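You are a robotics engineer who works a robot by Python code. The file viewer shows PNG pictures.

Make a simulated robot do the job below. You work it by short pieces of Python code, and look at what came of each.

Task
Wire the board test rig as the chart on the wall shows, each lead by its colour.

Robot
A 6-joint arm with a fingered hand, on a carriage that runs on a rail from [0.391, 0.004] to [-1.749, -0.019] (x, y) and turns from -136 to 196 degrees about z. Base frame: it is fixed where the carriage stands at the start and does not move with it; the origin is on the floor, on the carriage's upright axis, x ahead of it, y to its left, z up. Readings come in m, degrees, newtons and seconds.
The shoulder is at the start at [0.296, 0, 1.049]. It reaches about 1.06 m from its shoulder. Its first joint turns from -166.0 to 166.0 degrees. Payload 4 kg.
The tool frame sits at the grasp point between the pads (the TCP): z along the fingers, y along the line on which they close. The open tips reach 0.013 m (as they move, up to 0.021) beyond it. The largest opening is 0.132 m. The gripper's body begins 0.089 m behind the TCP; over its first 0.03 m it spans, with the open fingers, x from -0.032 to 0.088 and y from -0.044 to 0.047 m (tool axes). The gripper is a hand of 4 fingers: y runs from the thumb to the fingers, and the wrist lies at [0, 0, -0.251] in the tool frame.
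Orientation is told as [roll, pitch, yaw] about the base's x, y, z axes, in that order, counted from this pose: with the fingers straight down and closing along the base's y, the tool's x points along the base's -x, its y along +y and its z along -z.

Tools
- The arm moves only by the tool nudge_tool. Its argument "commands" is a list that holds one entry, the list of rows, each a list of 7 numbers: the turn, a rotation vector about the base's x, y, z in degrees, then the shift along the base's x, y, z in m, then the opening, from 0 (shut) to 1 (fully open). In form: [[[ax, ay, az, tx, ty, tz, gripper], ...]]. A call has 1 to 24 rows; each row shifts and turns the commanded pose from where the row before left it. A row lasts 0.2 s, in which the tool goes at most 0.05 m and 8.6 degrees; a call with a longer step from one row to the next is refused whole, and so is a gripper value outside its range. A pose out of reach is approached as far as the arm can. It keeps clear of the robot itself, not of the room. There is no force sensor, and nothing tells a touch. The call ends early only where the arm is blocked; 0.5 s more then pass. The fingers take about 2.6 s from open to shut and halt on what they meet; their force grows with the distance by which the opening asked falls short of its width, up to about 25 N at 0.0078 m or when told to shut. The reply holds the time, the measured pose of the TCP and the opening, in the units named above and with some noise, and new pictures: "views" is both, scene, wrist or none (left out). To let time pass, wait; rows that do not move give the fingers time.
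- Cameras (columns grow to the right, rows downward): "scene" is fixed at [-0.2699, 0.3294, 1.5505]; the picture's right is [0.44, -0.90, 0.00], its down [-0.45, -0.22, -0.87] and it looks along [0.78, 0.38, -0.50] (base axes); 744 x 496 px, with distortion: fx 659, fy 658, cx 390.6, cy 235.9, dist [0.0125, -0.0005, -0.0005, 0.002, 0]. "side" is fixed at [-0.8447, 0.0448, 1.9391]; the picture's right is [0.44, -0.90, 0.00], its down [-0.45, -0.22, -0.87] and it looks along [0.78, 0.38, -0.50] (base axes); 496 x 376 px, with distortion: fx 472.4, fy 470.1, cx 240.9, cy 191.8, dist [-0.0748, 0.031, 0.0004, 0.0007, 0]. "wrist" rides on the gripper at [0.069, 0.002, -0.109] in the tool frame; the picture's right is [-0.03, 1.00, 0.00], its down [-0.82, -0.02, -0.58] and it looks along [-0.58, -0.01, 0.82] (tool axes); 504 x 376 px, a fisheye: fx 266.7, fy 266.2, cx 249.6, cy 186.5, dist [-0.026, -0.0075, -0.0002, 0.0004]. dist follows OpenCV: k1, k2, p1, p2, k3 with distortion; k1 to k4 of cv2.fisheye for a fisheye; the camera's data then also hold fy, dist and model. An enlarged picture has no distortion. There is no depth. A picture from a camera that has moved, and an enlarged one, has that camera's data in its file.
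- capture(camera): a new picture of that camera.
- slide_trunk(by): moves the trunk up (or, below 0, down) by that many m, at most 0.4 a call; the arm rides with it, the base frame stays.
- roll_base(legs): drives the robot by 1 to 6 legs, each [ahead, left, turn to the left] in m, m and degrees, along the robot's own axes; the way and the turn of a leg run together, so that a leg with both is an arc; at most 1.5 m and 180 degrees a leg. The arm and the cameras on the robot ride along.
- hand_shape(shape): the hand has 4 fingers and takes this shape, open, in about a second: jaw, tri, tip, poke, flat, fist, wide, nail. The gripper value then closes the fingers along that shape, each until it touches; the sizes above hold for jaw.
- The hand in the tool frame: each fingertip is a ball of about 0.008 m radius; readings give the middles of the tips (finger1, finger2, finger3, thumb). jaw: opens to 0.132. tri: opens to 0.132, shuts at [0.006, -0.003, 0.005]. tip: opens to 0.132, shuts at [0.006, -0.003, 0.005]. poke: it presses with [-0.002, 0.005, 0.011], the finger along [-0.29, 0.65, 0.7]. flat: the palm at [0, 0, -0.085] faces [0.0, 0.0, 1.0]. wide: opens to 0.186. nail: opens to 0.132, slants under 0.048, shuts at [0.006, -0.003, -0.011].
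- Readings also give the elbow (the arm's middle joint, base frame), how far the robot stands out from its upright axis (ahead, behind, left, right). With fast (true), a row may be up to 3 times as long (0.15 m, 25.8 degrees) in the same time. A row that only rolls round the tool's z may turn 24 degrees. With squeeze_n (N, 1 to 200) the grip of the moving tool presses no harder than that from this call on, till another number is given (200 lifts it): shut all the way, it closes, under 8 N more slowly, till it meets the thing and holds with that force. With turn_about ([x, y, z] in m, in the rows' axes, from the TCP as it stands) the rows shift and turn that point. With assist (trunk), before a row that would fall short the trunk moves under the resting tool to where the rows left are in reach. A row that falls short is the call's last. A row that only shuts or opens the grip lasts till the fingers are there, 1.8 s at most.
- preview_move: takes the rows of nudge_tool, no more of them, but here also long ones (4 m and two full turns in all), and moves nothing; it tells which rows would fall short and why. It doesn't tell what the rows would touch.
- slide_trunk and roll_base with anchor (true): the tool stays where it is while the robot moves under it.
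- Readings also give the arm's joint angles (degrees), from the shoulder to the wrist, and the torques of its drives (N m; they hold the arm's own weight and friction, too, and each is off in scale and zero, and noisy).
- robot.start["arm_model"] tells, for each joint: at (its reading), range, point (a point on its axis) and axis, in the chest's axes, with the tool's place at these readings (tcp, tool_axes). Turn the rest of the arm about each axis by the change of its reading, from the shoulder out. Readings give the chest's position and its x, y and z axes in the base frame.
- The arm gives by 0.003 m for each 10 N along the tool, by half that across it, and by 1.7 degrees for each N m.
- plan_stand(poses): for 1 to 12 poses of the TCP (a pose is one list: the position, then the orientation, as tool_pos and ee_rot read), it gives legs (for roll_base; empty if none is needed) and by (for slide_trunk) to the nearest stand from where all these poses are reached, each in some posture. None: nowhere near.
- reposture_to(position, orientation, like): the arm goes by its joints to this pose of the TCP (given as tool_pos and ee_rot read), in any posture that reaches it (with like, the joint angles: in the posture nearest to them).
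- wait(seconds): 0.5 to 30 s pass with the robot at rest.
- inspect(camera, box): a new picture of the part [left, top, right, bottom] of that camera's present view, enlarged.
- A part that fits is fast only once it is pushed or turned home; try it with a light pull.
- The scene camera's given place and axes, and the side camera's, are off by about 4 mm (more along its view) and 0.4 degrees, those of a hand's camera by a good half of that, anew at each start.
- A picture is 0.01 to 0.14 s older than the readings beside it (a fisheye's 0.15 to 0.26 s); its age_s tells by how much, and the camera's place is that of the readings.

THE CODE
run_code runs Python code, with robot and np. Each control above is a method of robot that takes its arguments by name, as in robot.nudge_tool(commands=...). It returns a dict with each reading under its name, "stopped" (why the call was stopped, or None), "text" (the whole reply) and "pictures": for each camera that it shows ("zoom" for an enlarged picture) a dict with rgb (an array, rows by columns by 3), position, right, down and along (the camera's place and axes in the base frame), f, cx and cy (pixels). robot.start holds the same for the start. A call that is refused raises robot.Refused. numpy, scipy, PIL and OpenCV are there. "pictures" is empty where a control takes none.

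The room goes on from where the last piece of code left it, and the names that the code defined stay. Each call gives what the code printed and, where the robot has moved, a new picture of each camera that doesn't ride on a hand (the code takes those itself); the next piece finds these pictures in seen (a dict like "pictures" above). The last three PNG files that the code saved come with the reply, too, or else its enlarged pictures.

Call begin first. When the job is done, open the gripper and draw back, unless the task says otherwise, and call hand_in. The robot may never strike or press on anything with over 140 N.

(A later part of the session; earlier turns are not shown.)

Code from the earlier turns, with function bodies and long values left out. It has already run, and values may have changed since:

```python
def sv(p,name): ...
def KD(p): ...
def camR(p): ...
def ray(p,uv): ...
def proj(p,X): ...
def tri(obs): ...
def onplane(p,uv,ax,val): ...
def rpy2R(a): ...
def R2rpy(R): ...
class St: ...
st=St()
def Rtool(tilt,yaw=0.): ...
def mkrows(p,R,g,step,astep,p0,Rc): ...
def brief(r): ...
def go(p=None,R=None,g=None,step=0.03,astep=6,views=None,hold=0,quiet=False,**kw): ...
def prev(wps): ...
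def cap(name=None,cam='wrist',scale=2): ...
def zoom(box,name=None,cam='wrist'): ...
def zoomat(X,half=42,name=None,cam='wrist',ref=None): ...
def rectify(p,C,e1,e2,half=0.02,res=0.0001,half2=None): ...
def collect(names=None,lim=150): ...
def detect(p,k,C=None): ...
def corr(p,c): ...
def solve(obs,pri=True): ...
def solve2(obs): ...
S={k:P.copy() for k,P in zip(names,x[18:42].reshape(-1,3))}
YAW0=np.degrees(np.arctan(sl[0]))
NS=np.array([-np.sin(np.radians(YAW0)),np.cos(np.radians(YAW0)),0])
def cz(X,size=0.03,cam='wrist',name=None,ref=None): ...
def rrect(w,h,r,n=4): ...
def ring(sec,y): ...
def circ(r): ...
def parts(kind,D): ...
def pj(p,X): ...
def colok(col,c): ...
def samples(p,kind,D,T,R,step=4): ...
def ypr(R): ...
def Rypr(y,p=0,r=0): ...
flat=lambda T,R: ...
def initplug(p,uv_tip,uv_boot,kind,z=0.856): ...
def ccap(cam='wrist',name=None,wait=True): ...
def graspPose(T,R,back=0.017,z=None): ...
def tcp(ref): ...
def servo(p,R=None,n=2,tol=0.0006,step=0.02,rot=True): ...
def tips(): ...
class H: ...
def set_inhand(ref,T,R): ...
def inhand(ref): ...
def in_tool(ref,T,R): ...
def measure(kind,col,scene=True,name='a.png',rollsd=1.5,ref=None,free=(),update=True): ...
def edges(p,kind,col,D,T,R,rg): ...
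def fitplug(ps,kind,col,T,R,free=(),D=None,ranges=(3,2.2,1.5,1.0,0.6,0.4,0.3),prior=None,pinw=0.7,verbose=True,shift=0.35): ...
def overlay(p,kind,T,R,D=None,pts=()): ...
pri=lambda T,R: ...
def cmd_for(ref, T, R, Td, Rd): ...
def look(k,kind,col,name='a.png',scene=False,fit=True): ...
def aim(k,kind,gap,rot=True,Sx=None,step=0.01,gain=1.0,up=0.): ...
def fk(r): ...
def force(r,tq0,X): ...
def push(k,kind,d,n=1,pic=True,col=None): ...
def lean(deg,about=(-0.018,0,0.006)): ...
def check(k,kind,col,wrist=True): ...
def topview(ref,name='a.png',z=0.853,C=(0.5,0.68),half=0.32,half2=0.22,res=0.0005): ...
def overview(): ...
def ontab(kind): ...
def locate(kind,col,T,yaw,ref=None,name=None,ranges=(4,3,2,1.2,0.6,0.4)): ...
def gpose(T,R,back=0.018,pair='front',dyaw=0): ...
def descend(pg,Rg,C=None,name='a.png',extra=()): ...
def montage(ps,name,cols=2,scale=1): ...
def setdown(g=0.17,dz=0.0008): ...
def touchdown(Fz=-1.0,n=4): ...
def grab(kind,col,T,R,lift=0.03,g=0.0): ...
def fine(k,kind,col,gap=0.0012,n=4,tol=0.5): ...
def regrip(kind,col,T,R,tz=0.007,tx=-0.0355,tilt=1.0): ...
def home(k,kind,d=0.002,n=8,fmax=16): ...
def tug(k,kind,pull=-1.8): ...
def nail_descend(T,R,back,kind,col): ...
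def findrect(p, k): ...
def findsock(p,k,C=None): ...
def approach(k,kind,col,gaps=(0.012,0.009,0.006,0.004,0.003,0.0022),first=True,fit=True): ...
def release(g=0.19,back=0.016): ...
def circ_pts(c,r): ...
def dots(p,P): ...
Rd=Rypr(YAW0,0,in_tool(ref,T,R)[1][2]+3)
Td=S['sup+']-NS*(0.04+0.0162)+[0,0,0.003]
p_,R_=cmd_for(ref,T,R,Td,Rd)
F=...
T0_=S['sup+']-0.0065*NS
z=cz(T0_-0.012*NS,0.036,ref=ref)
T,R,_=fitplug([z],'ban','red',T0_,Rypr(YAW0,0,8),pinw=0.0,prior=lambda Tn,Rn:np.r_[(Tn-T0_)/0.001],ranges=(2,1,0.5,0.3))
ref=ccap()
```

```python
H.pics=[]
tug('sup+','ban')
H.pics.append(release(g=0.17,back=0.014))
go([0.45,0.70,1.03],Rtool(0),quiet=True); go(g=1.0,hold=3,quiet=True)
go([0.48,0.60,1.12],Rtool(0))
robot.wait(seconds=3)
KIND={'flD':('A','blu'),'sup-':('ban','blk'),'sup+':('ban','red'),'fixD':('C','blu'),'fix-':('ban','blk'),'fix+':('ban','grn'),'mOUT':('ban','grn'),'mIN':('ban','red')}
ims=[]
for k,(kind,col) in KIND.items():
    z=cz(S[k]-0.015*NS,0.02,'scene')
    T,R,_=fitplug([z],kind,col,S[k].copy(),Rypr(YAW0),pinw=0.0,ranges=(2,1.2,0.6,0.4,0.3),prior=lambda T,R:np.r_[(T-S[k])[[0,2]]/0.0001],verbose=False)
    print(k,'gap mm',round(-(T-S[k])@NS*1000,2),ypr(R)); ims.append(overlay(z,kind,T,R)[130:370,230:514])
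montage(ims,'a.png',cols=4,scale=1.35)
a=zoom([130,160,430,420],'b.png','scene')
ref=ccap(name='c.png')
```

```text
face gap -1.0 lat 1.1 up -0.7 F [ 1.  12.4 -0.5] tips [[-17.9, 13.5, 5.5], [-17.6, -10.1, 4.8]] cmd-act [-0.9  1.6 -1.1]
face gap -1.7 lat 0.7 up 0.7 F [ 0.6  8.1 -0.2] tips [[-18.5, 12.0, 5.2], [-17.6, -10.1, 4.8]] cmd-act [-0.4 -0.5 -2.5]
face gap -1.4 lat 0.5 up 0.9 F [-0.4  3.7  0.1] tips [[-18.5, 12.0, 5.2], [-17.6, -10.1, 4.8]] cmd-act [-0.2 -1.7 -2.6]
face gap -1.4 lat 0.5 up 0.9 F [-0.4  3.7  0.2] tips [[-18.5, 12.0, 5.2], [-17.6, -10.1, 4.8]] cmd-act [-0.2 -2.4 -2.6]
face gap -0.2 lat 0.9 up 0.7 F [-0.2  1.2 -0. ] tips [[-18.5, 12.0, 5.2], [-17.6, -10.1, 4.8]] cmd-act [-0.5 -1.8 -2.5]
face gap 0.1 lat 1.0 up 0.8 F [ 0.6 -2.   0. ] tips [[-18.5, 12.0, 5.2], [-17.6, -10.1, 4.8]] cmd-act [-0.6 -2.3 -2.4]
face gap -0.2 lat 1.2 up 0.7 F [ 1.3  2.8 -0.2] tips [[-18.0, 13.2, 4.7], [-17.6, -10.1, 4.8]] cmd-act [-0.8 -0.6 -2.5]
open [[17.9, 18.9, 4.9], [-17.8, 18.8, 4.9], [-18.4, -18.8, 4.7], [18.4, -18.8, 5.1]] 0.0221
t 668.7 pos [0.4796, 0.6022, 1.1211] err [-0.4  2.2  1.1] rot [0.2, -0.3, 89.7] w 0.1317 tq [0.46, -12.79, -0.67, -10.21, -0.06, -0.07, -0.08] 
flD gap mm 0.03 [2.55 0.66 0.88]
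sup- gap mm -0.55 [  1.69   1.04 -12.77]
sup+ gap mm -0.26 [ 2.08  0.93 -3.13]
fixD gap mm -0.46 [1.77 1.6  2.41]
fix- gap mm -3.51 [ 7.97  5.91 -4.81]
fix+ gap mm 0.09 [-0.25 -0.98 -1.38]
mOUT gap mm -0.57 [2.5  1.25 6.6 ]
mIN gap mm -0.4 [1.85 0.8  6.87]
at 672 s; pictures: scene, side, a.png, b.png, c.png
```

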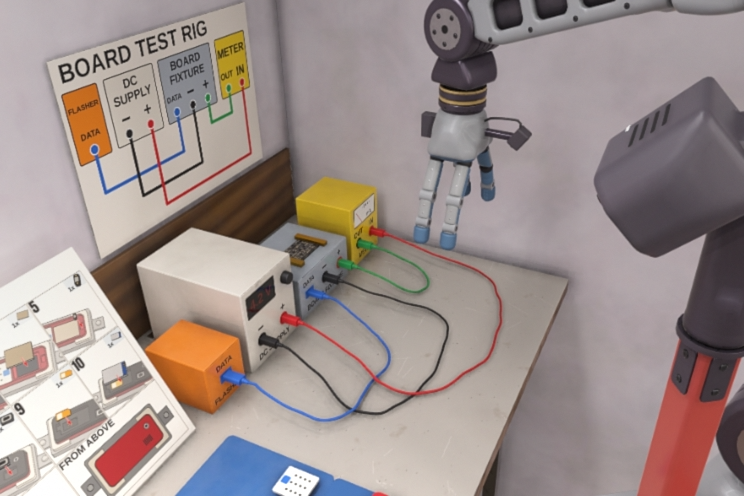

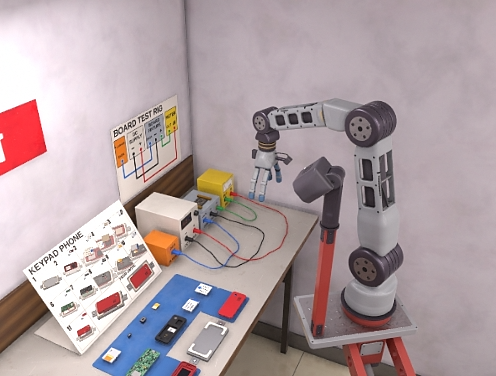

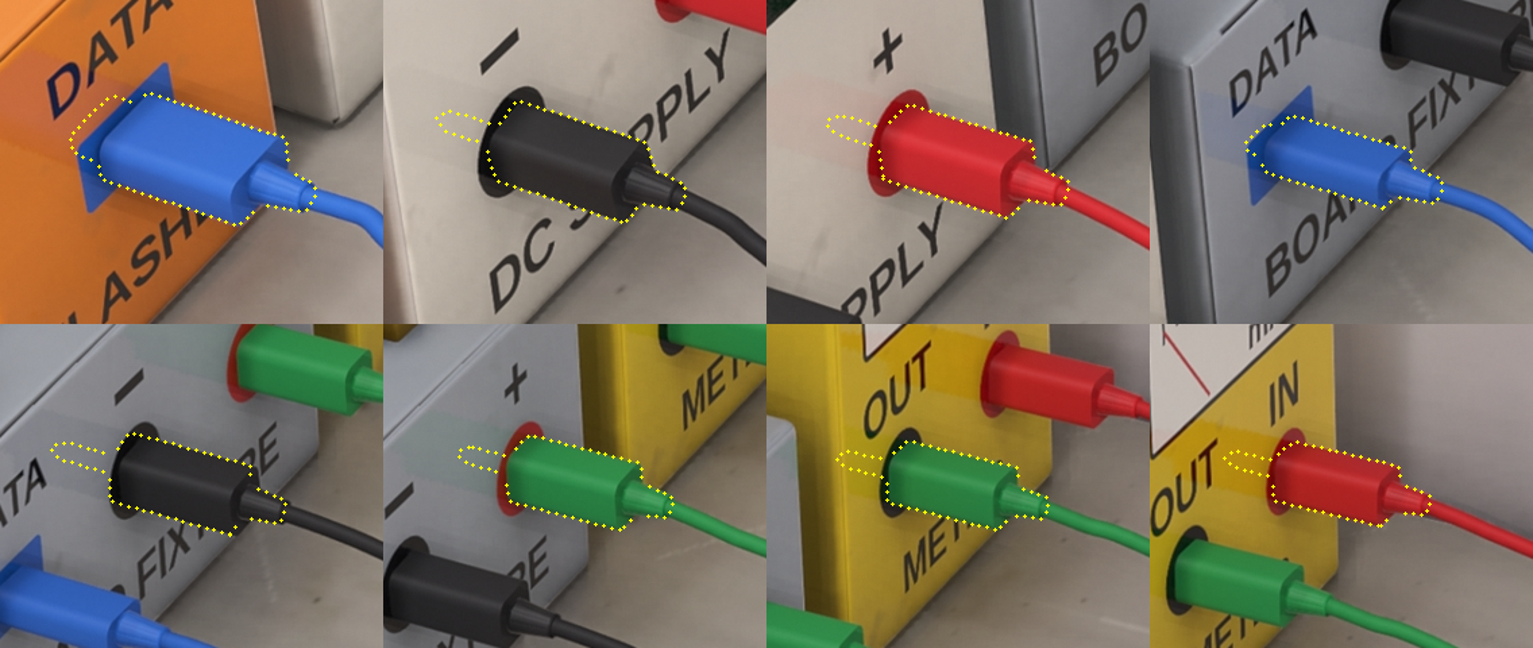

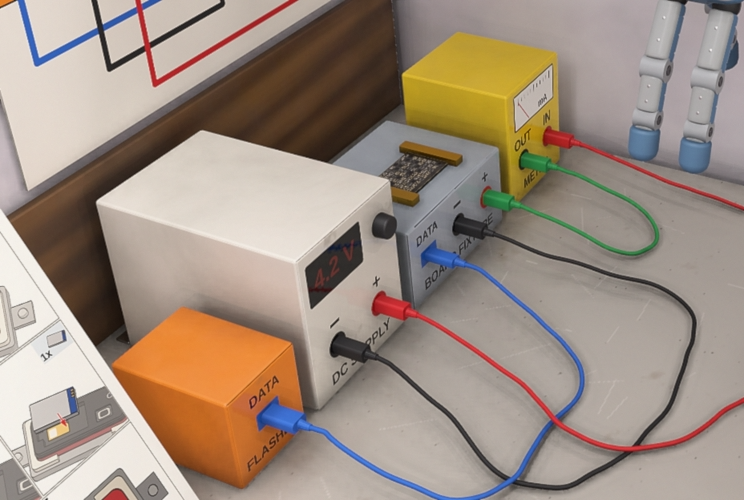

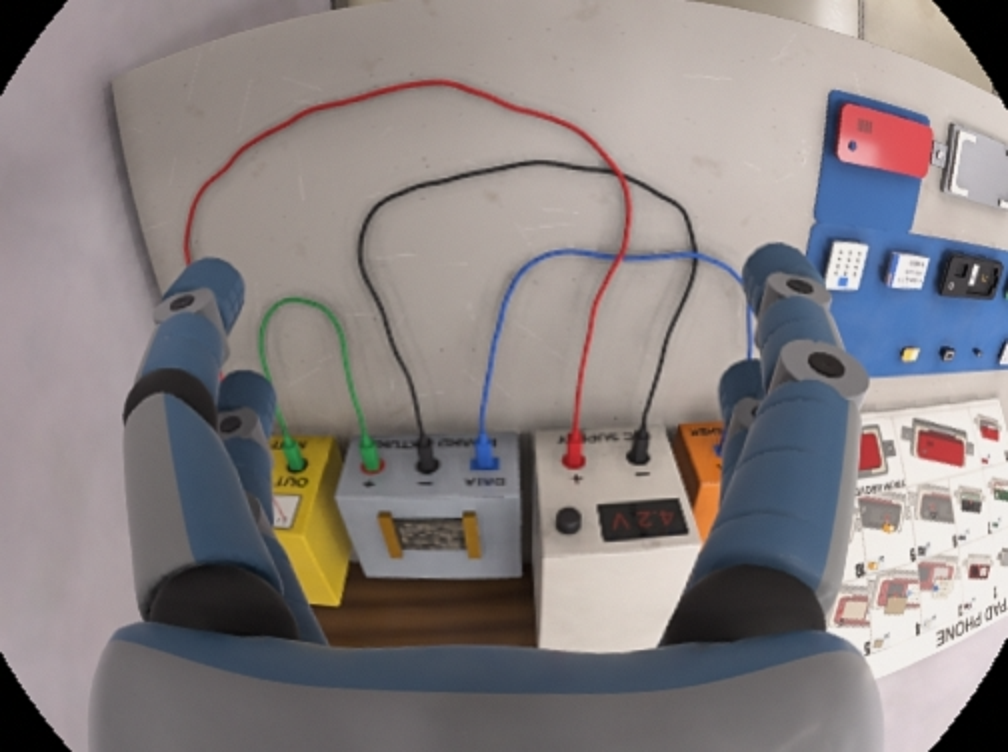

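```python
z=cz(S['fix-']-0.015*NS,0.02,'scene'); ims=[overlay(z,'ban',S['fix-'],Rypr(YAW0))[130:370,230:514], z['rgb'][130:370,230:514]]
montage(ims,'a.png',scale=2.6); print(st.last['grip_width'],st.last['tool_pos'])
```

```text
0.1317 [0.4797, 0.6023, 1.1215]
at 672 s; pictures: a.png
```

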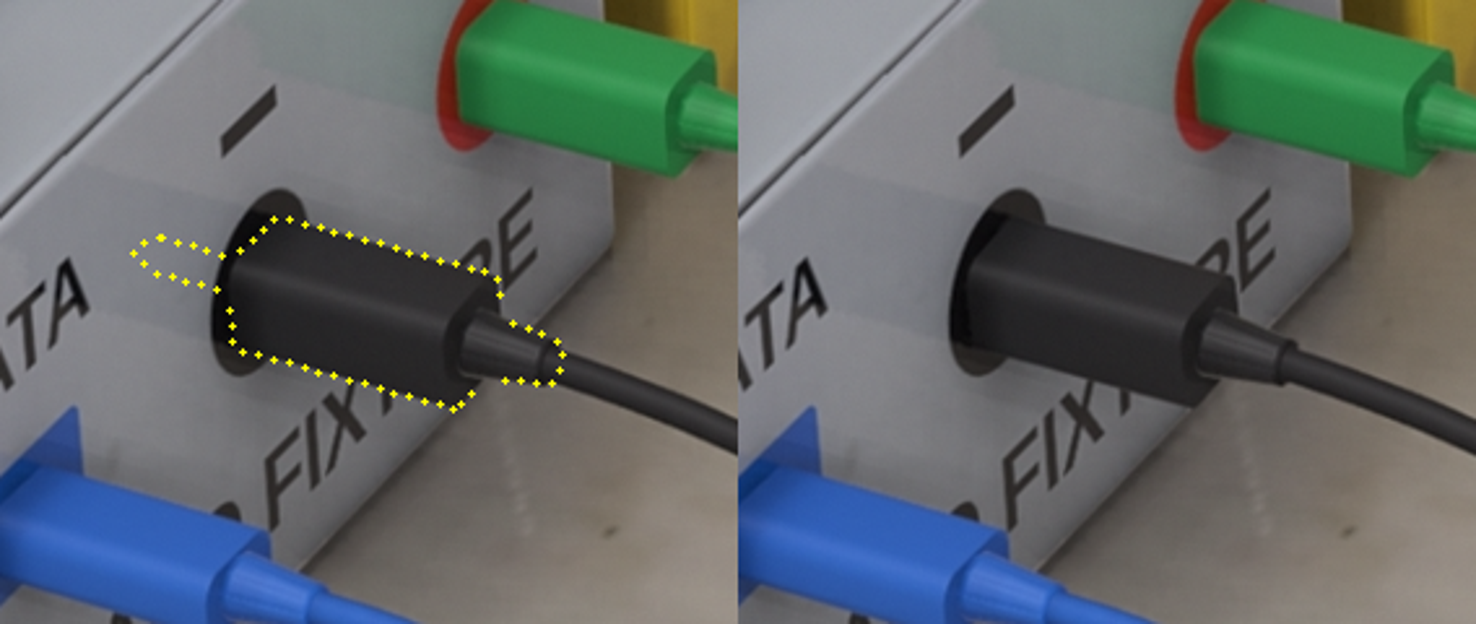

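Request:
hand_in()

```text
Handed in.
```

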